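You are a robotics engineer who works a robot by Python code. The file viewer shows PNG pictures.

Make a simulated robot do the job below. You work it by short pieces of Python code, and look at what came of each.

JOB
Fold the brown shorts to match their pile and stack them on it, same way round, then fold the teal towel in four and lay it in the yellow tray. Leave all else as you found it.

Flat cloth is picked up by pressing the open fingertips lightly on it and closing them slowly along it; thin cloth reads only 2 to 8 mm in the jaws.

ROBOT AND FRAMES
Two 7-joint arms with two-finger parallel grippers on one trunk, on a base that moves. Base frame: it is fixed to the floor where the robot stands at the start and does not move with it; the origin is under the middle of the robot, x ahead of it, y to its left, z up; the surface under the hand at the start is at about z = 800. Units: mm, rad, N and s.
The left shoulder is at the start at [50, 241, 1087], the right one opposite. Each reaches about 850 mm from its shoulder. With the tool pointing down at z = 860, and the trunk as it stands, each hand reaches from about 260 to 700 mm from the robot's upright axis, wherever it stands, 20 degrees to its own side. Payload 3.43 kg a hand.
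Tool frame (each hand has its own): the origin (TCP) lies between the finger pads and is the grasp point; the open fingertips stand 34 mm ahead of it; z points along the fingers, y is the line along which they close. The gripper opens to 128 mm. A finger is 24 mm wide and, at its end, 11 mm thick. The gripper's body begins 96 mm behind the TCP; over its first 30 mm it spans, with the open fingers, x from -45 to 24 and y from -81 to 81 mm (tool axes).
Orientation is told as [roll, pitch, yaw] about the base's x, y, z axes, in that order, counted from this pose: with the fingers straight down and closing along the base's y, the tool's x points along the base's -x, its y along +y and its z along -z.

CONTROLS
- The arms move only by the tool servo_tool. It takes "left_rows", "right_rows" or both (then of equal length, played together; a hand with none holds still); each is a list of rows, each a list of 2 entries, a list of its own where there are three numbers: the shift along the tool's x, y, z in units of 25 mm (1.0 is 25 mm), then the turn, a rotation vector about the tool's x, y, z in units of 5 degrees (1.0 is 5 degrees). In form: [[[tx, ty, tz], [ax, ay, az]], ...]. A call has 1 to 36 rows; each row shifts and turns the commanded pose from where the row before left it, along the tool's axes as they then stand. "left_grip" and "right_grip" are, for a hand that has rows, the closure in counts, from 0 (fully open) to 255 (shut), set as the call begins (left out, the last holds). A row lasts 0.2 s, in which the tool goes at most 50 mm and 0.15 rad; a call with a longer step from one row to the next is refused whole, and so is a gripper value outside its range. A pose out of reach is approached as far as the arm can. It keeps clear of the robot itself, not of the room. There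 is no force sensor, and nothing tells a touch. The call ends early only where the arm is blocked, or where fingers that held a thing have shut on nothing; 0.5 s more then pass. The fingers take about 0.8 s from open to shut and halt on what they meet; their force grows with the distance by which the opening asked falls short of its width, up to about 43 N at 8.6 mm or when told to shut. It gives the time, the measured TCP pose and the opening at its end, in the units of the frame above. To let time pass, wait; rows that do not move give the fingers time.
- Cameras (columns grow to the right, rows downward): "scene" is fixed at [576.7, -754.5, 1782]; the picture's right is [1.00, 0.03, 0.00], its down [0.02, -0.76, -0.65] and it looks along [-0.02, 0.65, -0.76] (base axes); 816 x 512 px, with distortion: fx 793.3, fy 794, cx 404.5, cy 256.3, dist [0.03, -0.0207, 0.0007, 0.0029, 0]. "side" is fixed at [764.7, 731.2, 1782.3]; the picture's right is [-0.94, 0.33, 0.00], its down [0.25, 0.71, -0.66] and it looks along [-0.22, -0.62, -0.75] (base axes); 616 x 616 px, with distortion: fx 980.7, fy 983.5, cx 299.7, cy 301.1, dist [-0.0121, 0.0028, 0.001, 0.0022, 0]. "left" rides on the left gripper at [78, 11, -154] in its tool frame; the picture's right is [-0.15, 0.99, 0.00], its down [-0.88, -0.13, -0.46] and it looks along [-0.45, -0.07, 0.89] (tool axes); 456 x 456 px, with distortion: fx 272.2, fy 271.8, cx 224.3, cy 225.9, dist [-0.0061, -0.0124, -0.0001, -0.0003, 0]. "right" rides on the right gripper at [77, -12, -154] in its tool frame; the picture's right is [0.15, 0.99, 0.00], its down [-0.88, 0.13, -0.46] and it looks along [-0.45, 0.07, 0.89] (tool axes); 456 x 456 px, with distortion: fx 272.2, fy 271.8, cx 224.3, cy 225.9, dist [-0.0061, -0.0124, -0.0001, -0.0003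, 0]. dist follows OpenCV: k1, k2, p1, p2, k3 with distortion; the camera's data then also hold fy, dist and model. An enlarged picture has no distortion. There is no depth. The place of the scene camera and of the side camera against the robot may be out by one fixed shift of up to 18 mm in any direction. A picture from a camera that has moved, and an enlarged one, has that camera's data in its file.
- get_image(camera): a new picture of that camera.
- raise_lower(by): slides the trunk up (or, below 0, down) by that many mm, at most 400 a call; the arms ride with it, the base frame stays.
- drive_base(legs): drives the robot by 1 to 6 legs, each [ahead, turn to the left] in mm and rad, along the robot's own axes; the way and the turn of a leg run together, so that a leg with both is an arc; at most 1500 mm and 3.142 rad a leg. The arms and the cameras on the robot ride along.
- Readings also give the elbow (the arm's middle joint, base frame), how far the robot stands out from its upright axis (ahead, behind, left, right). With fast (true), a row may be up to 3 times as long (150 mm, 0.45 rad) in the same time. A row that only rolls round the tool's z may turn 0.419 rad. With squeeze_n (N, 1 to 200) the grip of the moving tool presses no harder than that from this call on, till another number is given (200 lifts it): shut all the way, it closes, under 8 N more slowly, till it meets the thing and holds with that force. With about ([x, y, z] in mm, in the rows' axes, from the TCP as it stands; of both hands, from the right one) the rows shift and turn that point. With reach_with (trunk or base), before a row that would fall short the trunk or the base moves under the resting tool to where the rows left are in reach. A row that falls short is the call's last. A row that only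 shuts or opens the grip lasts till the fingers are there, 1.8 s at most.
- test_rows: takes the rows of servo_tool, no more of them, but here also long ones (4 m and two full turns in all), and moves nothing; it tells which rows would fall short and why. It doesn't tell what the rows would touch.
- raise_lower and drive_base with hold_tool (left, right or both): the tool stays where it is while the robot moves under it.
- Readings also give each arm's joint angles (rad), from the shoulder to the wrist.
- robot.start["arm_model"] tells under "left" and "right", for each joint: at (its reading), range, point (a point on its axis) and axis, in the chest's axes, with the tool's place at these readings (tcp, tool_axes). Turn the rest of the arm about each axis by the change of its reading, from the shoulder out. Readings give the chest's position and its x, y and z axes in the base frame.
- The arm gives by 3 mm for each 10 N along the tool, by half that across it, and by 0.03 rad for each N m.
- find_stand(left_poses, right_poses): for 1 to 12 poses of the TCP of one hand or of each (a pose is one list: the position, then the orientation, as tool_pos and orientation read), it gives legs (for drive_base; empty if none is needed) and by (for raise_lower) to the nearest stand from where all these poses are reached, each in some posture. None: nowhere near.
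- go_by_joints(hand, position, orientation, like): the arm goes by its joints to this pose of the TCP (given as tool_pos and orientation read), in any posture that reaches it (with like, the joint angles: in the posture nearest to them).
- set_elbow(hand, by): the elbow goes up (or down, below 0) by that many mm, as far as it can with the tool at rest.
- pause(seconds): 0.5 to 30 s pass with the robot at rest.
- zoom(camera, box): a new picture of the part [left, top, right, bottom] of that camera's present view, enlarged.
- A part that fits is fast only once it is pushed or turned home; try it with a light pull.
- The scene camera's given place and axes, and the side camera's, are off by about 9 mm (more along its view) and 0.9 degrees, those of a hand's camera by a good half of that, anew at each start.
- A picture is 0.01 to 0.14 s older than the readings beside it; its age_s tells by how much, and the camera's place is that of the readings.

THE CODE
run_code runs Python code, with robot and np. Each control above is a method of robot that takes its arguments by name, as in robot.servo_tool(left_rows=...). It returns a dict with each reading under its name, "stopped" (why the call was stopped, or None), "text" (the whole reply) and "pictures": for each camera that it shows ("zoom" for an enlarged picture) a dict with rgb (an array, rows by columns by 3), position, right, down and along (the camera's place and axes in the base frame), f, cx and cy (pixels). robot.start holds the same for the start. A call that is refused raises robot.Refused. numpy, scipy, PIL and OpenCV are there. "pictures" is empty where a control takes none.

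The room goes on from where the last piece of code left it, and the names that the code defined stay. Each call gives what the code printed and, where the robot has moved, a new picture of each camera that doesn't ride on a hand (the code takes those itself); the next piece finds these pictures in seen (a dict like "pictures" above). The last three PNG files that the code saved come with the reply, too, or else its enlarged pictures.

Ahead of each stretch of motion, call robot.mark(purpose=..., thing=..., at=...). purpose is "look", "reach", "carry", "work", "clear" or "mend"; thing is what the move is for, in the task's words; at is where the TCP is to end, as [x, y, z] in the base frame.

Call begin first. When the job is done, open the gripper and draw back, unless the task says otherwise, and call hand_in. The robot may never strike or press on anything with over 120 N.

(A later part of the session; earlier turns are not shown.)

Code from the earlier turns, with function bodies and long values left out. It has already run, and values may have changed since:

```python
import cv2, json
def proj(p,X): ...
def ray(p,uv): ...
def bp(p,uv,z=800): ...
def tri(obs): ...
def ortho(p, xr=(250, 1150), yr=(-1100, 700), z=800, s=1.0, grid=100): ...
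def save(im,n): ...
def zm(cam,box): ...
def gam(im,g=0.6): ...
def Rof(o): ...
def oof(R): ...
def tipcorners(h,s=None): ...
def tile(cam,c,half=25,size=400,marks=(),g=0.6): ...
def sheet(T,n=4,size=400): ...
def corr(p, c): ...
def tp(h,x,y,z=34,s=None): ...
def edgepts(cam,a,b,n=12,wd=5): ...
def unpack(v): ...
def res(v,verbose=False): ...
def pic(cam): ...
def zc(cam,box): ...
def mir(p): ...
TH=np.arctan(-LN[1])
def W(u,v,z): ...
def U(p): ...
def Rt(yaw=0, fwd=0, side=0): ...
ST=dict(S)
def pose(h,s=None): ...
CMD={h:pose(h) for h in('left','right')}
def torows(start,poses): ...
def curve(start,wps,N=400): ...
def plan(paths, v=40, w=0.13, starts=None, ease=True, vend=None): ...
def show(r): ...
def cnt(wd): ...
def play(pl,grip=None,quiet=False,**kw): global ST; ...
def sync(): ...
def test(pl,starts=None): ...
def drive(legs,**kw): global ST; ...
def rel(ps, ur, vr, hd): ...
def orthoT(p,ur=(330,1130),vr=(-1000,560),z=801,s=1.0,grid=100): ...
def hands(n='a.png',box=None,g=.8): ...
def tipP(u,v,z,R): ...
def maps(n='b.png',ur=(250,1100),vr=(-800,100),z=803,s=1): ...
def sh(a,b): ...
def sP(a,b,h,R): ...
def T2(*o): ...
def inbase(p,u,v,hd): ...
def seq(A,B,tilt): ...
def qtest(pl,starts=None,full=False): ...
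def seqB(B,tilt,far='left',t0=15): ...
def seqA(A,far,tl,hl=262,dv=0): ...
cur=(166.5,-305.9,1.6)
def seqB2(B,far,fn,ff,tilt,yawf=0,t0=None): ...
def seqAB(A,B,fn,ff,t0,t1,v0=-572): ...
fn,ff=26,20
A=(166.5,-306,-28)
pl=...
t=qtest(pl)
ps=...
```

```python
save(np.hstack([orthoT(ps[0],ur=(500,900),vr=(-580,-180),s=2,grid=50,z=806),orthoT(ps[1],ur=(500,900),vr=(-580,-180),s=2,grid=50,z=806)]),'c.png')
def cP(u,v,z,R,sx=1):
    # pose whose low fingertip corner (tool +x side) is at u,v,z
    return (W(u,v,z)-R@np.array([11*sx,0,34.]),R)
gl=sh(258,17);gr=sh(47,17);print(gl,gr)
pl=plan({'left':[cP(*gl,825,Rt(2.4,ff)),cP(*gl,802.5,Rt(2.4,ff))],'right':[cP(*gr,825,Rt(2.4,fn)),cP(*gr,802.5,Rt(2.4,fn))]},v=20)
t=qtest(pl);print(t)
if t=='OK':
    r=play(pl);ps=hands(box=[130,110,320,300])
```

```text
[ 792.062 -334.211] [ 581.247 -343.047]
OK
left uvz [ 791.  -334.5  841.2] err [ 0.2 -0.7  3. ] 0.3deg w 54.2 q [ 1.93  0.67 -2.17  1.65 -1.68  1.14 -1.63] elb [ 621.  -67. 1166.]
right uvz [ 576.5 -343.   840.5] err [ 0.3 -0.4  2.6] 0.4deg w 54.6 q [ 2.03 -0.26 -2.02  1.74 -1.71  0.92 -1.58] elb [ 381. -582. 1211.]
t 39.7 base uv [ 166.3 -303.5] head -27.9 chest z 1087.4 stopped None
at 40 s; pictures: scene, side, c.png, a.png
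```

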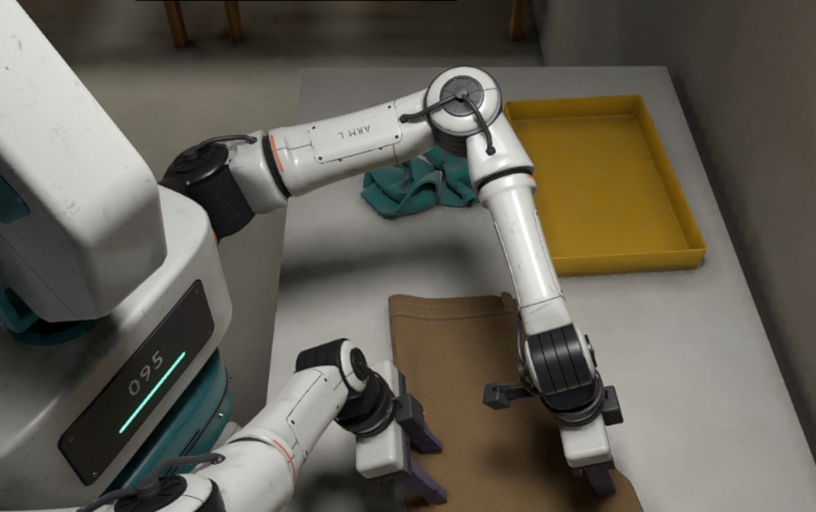

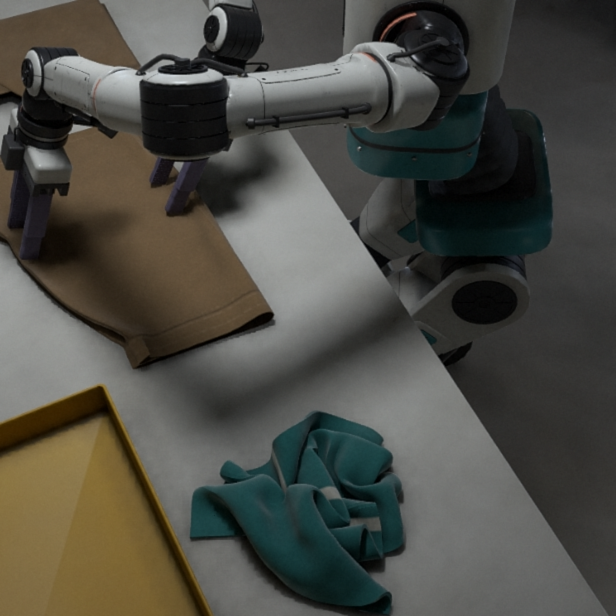

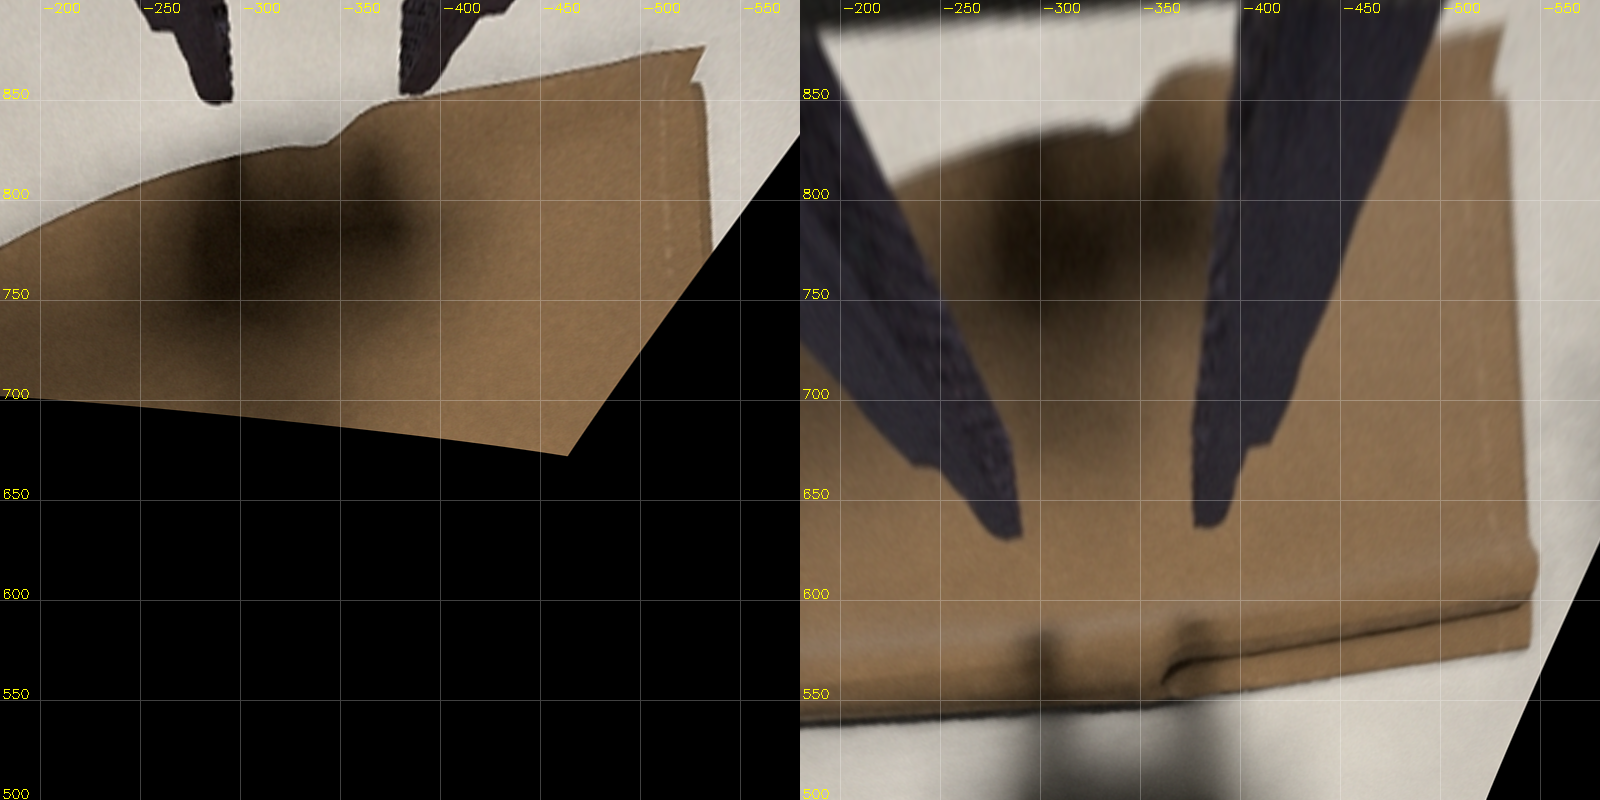

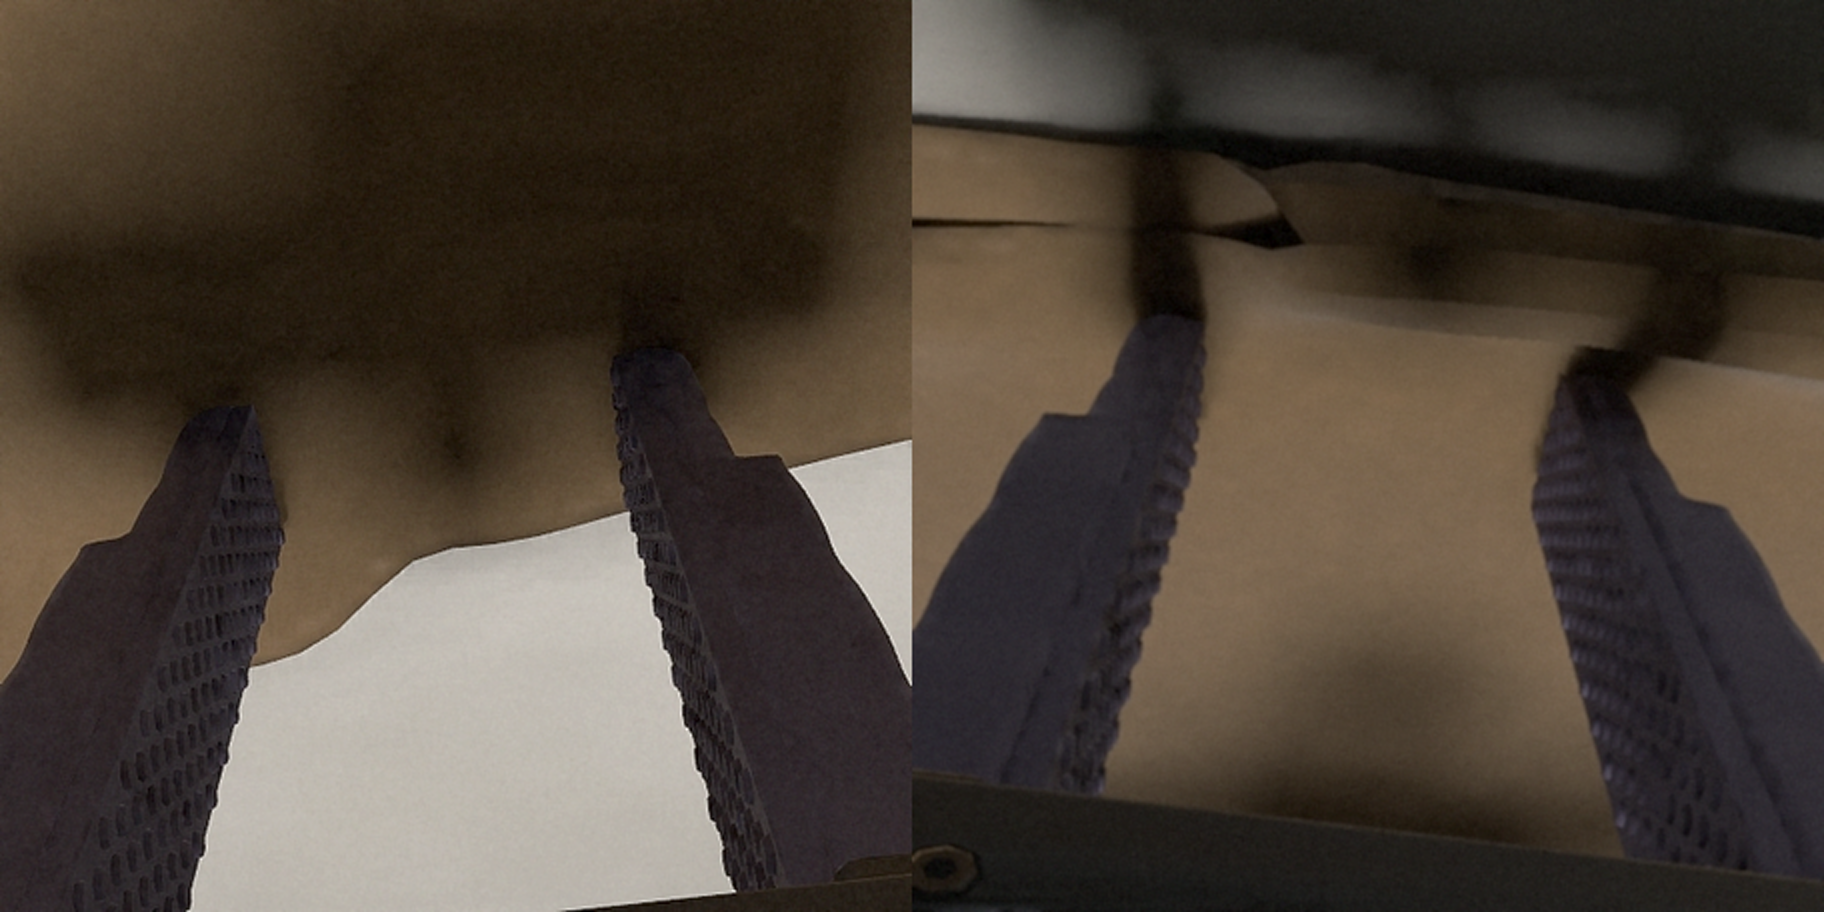

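```python
r=play({h:[CMD[h]]*7 for h in('left','right')},grip={'left':255,'right':255},squeeze_n=30)
ps=hands(box=[130,110,320,300]);maps()
save(gam(np.hstack([zc('side',[0,110,260,370])['rgb'],zc('side',[110,130,230,250])['rgb']])),'c.png')
```

```text
left uvz [ 790.2 -335.4  840.9] err [-0.5 -1.7  2.7] 0.3deg w 2.8 q [ 1.93  0.67 -2.17  1.64 -1.67  1.14 -1.64] elb [ 621.  -67. 1166.]
right uvz [ 576.3 -342.5  840.8] err [0.1 0.1 2.9] 0.5deg w 3.7 q [ 2.04 -0.26 -2.02  1.74 -1.71  0.93 -1.57] elb [ 381. -580. 1212.]
t 43.2 base uv [ 166.3 -303.5] head -27.9 chest z 1087.3 stopped None
at 43 s; pictures: scene, side, a.png, b.png, c.png
```

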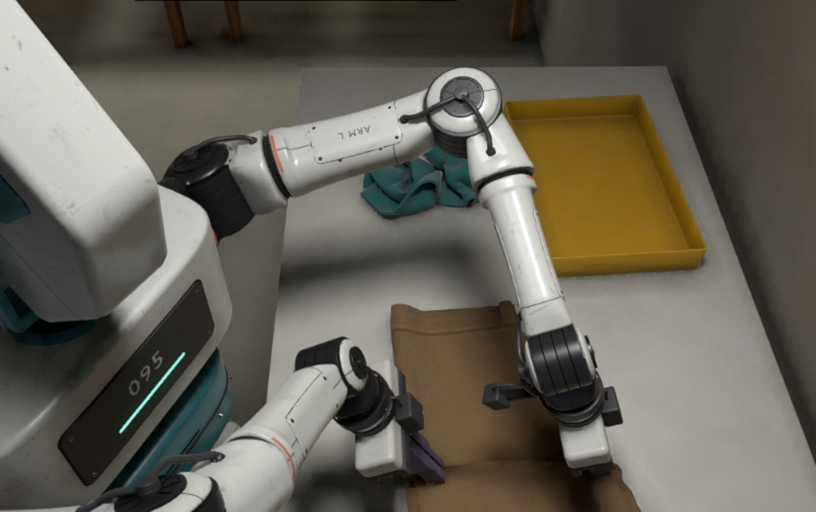

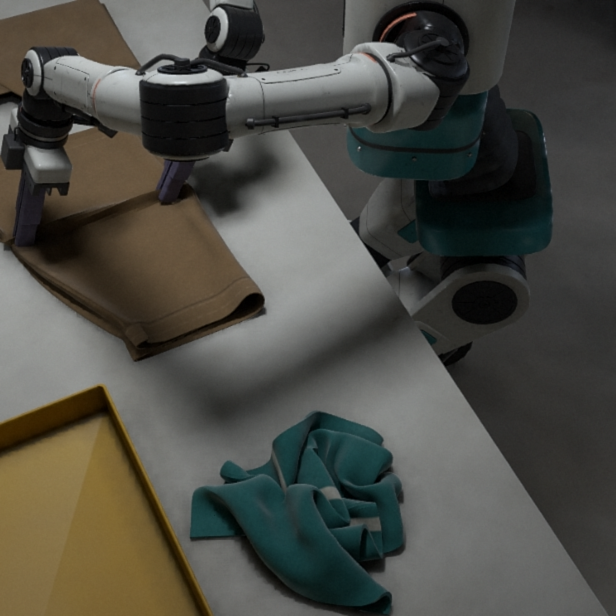

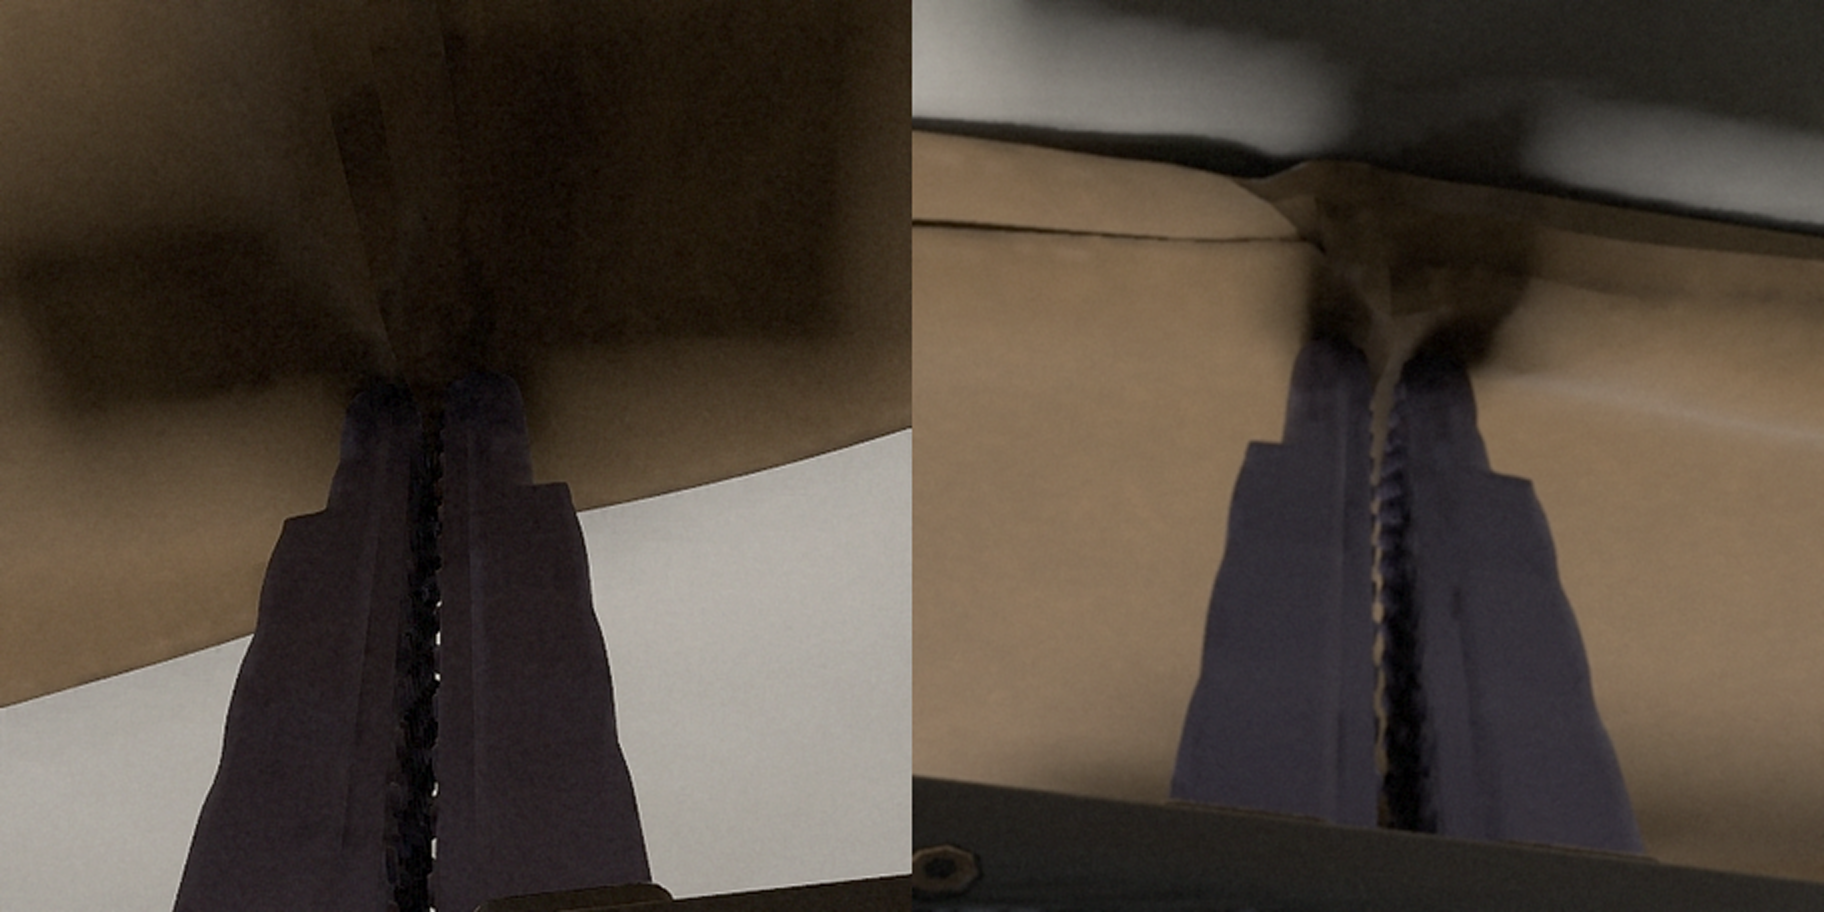

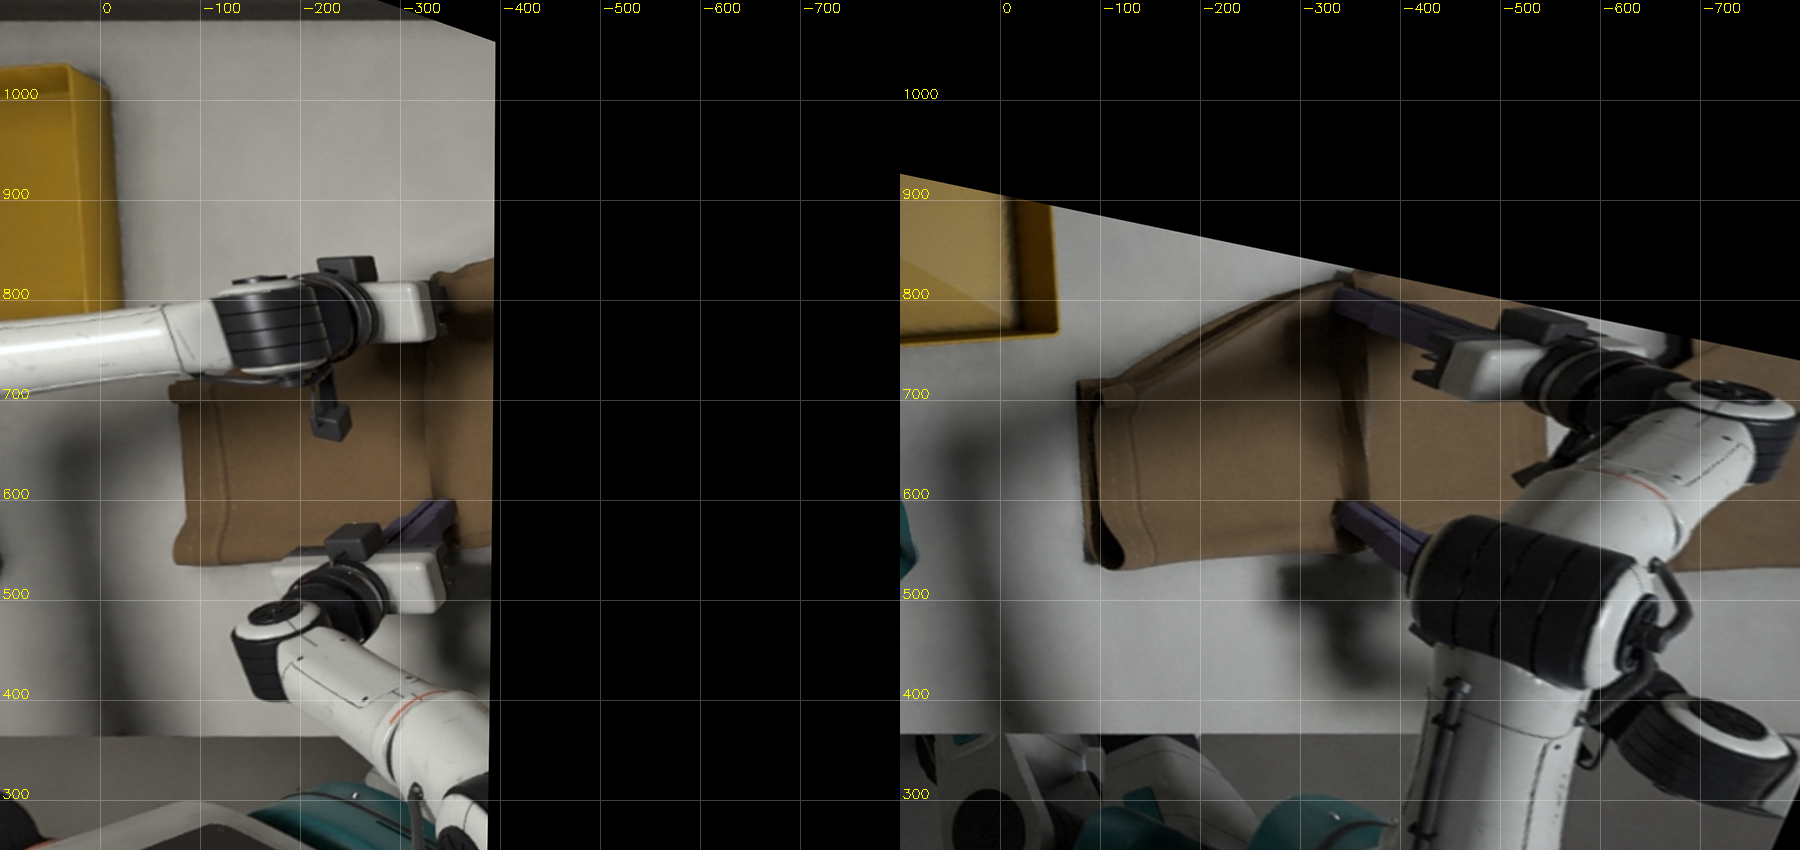

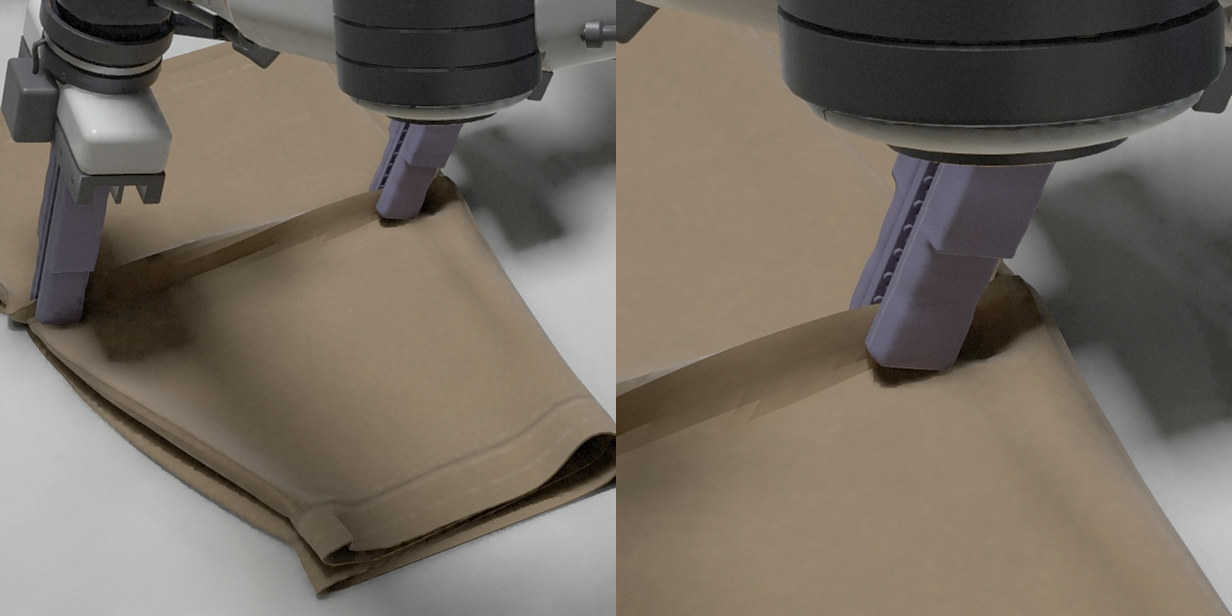

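```python
save(gam(np.hstack([zc('side',[0,205,70,275])['rgb'],cv2.resize(zc('scene',[560,440,660,503])['rgb'],(980,616))]),.5),'c.png')
ps=hands(g=.5)
```

```text
at 43 s; pictures: c.png, a.png
```

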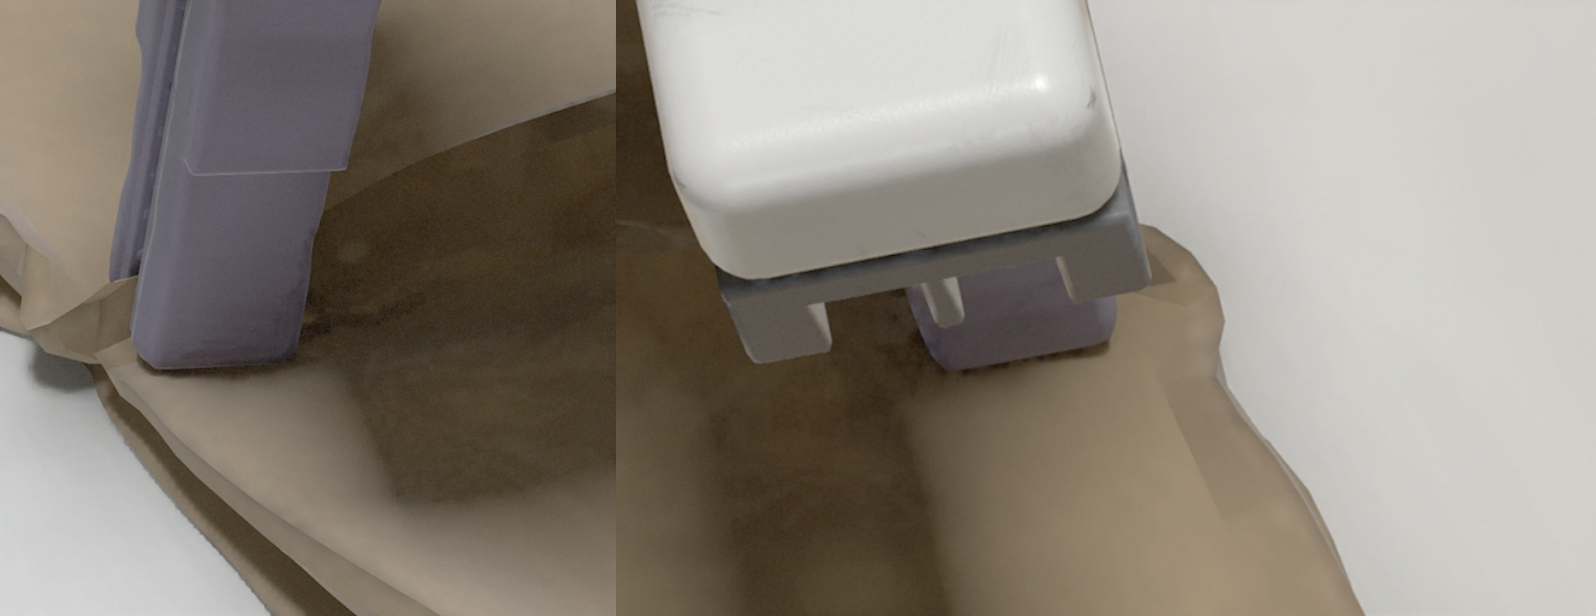

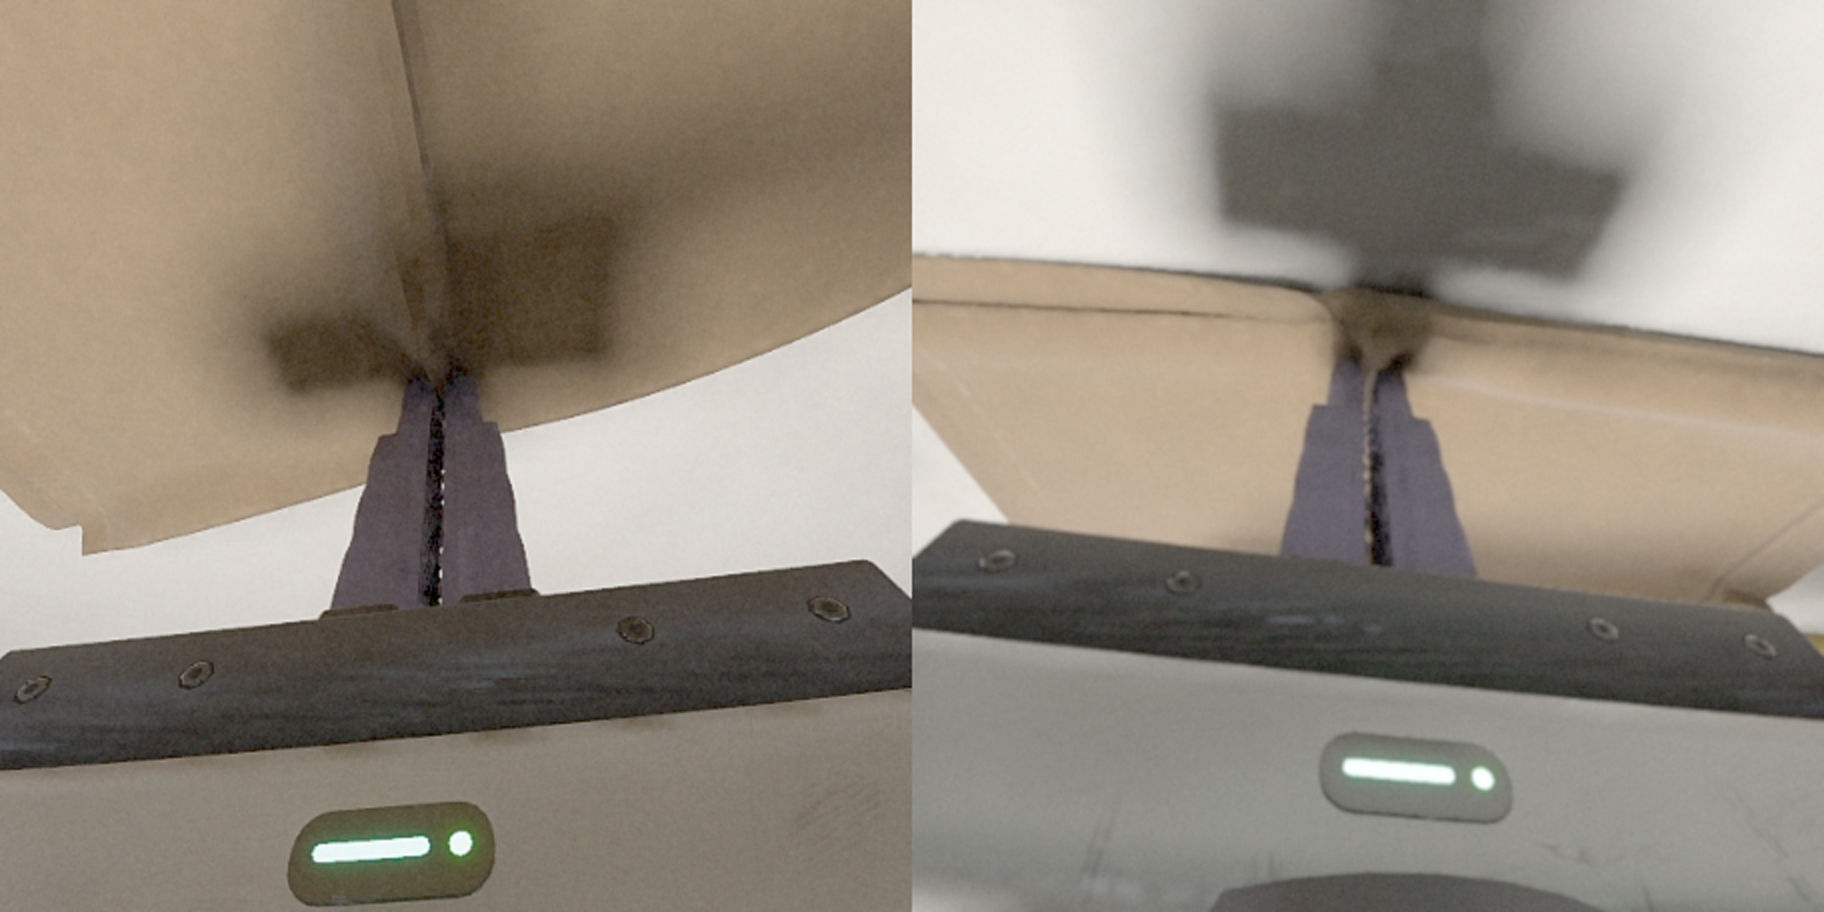

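```python
robot.mark(purpose='work',thing='brown shorts',at=cP(*gl,860,Rt(2.4,ff))[0].tolist())
r=play(plan({'left':[cP(*gl,860,Rt(2.4,ff))],'right':[cP(*gr,860,Rt(2.4,fn))]},v=18),squeeze_n=200)
save(gam(np.hstack([zc('side',[0,110,260,370])['rgb'],zc('side',[0,170,120,290])['rgb']]),.5),'c.png')
ps=hands(g=.6)
```

```text
left uvz [ 790.5 -333.9  896. ] err [-0.2 -0.2  0.3] 0.2deg w 2.5 q [ 2.02  0.69 -2.11  1.64 -1.59  1.24 -1.7 ] elb [ 613.  -58. 1187.]
right uvz [ 576.6 -343.1  895.4] err [ 0.4 -0.6  0. ] 0.2deg w 3.4 q [ 2.11 -0.2  -1.91  1.74 -1.58  1.   -1.68] elb [ 368. -593. 1236.]
t 44.6 base uv [ 166.3 -303.5] head -27.9 chest z 1087.2 stopped None
at 45 s; pictures: scene, side, c.png, a.png
```

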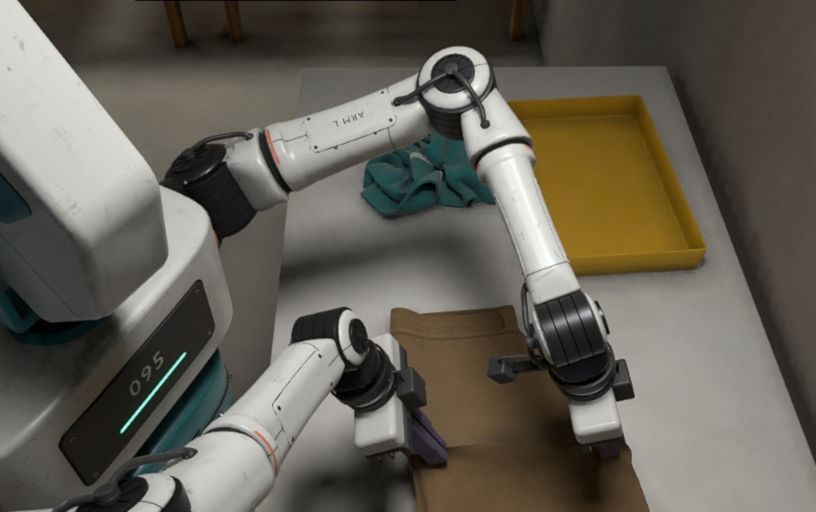

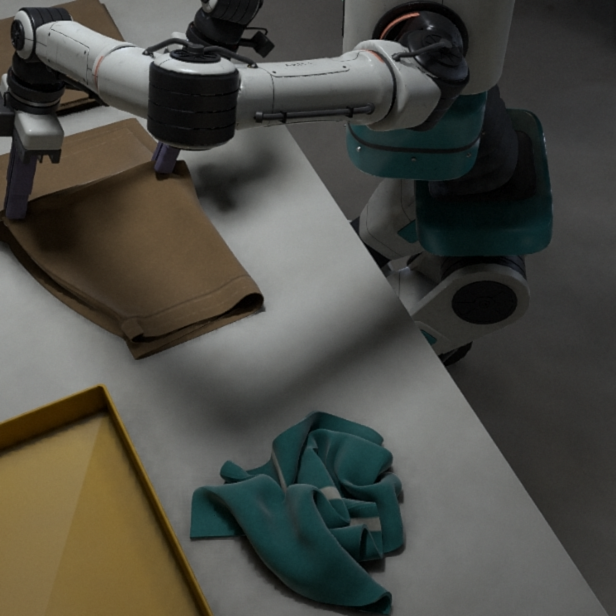

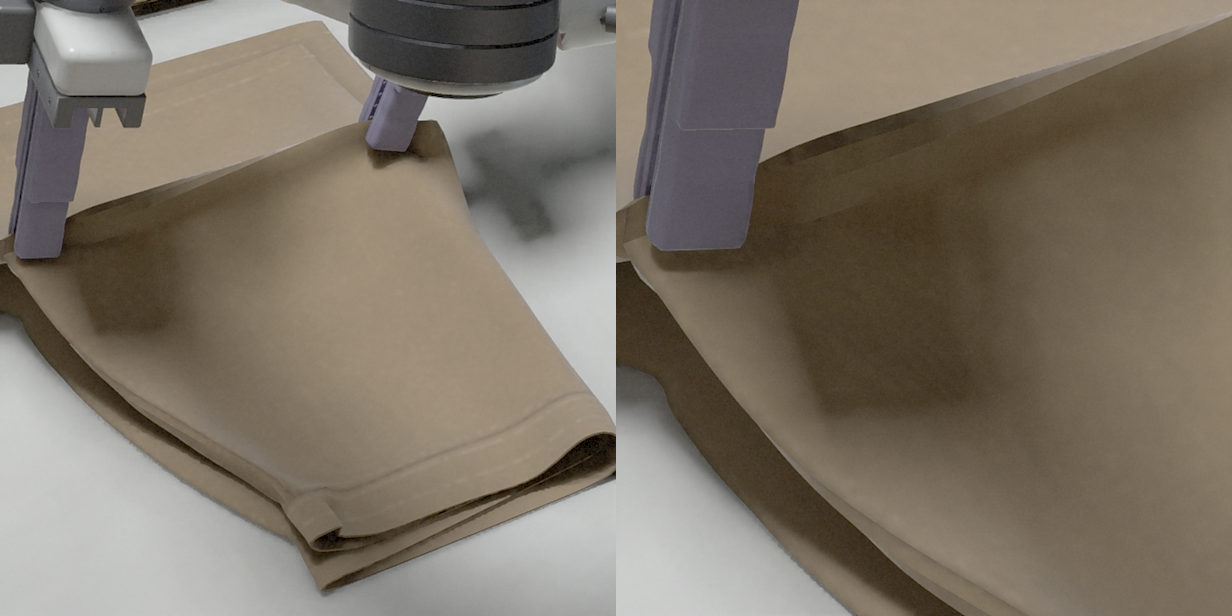

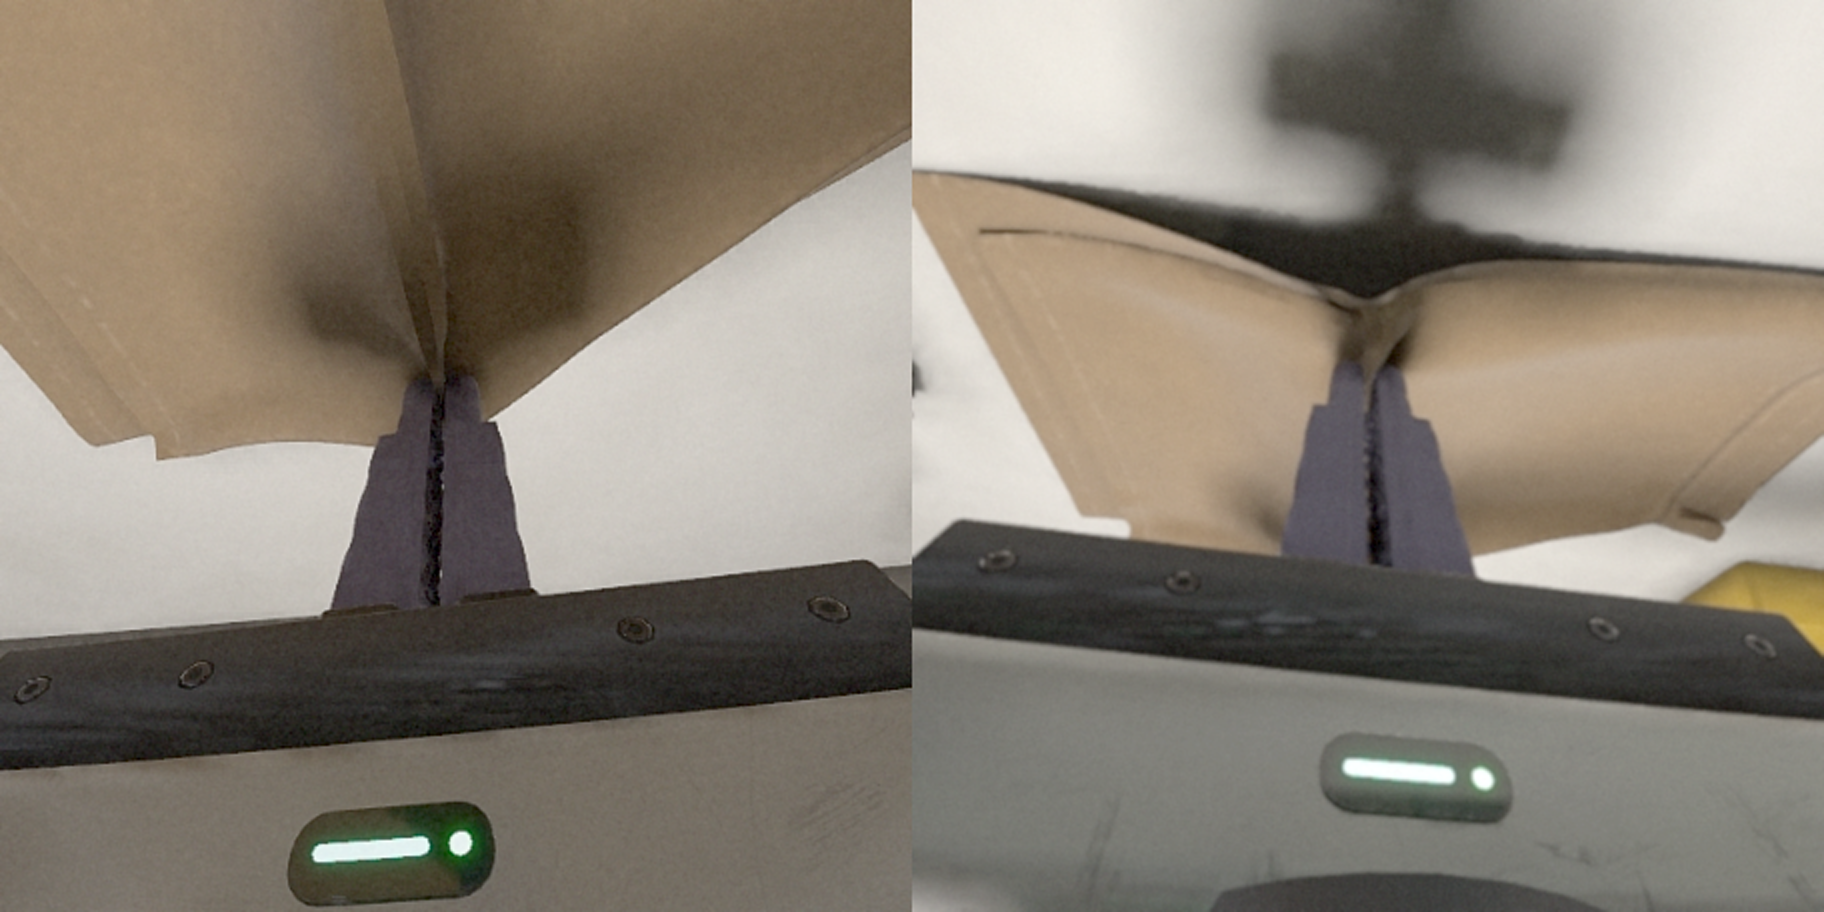

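```python
pL=dict(ps[0]);pL['position']=pL['position']+np.array([-.3,-1.5,-55.1])
print('after pinch: B hem',U(bp(pL,[(45/2,527/2),(0,490/2)],803)),'A hem corner',U(bp(pL,[(83/2,553/2)],815)))
print('now: B hem',U(bp(ps[0],[(92/2,445/2),(0,335/2)],803)),'A',U(bp(ps[0],[(158/2,459/2)],815)))
maps(ur=(480,920),vr=(-600,-20),s=1.6)
save(np.hstack([orthoT(ps[0],ur=(500,900),vr=(-580,-180),s=2,grid=50,z=803),orthoT(ps[1],ur=(500,900),vr=(-580,-180),s=2,grid=50,z=803)]),'c.png')
save(gam(cv2.resize(zc('right',[130,100,330,220])['rgb'],None,fx=2,fy=2,interpolation=cv2.INTER_CUBIC),.45),'a.png')
```

```text
after pinch: B hem [[ 858.912 -534.41   803.   ]
 [ 830.16  -536.224  803.   ]] A hem corner [[ 866.007 -514.116  815.   ]]
now: B hem [[ 859.87  -533.15   803.   ]
 [ 786.819 -533.194  803.   ]] A [[ 863.674 -493.076  815.   ]]
at 45 s; pictures: b.png, c.png, a.png
```

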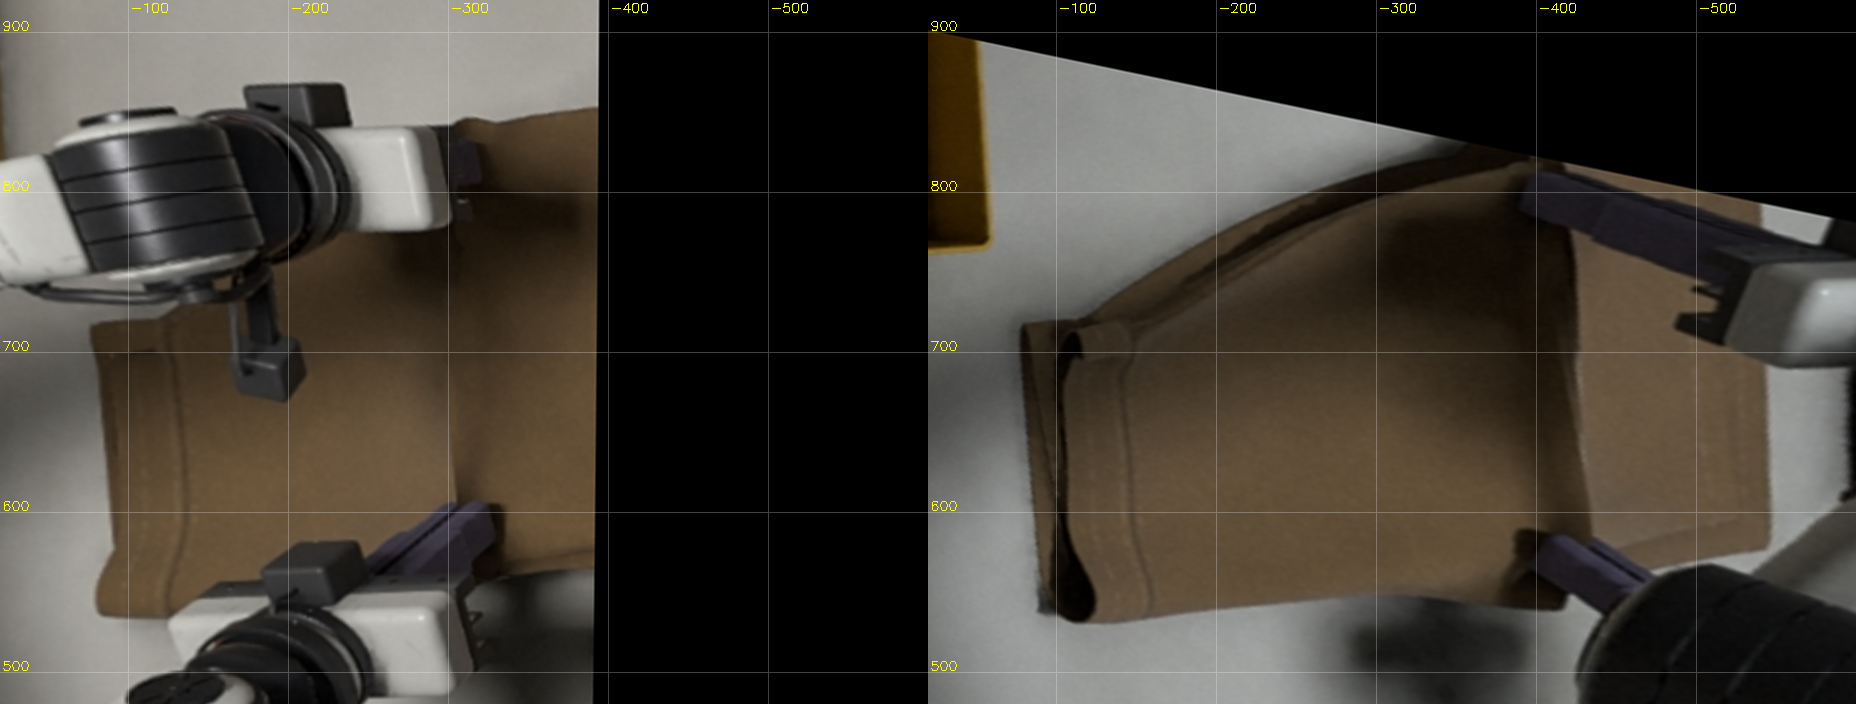

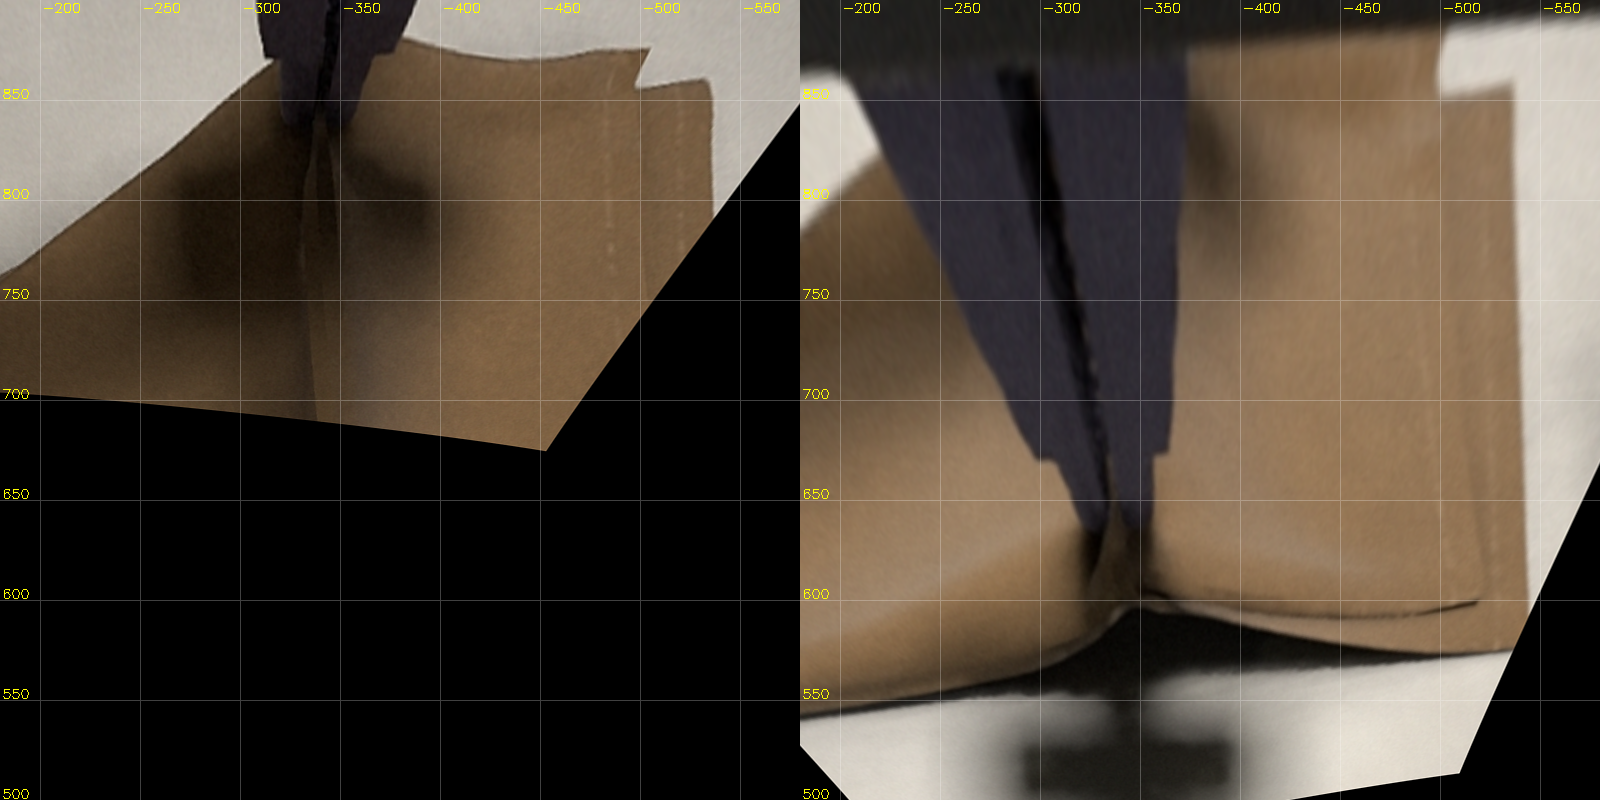

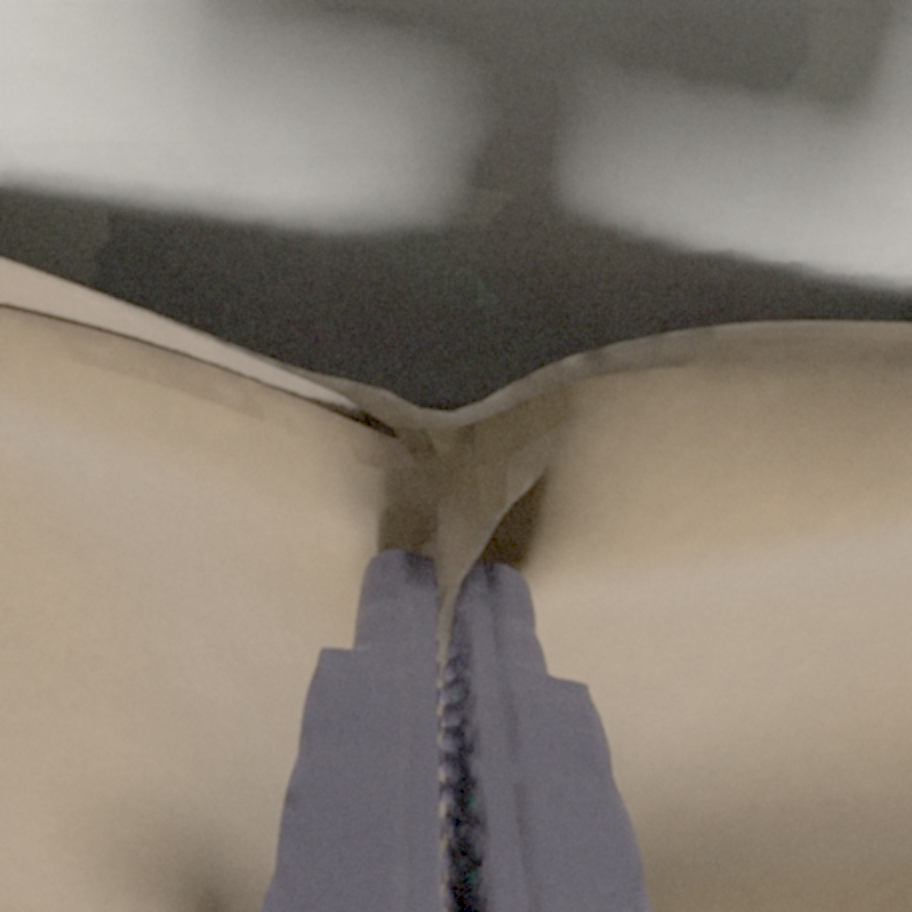

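```python
robot.mark(purpose='mend',thing='brown shorts',at=cP(*gl,803,Rt(2.4,ff))[0].tolist())
gl2=sh(258,15);gr2=sh(47,15)
r=play(plan({'left':[cP(*gl2,803.5,Rt(2.4,ff))],'right':[cP(*gr2,803.5,Rt(2.4,fn))]},v=18),quiet=True)
for wd in (26,48,70):
    r=play({h:[CMD[h]] for h in('left','right')},grip={'left':cnt(wd),'right':cnt(wd-4)},quiet=wd<70)
maps(ur=(480,920),vr=(-600,-20),s=1.6)
save(gam(zc('side',[0,100,290,390])['rgb'],.5),'c.png')
ps=hands(g=.6)
```

```text
left uvz [ 790.5 -337.4  841.3] err [-0.4 -1.7  2.1] 0.4deg w 69.8 q [ 1.92  0.67 -2.14  1.64 -1.69  1.15 -1.62] elb [ 622.  -68. 1162.]
right uvz [ 575.8 -345.7  840.7] err [-0.5 -1.1  1.8] 0.5deg w 65.7 q [ 2.02 -0.24 -2.01  1.75 -1.71  0.93 -1.57] elb [ 382. -586. 1210.]
t 52.8 base uv [ 166.3 -303.5] head -27.9 chest z 1087.2 stopped None
at 53 s; pictures: scene, side, b.png, c.png, a.png
```

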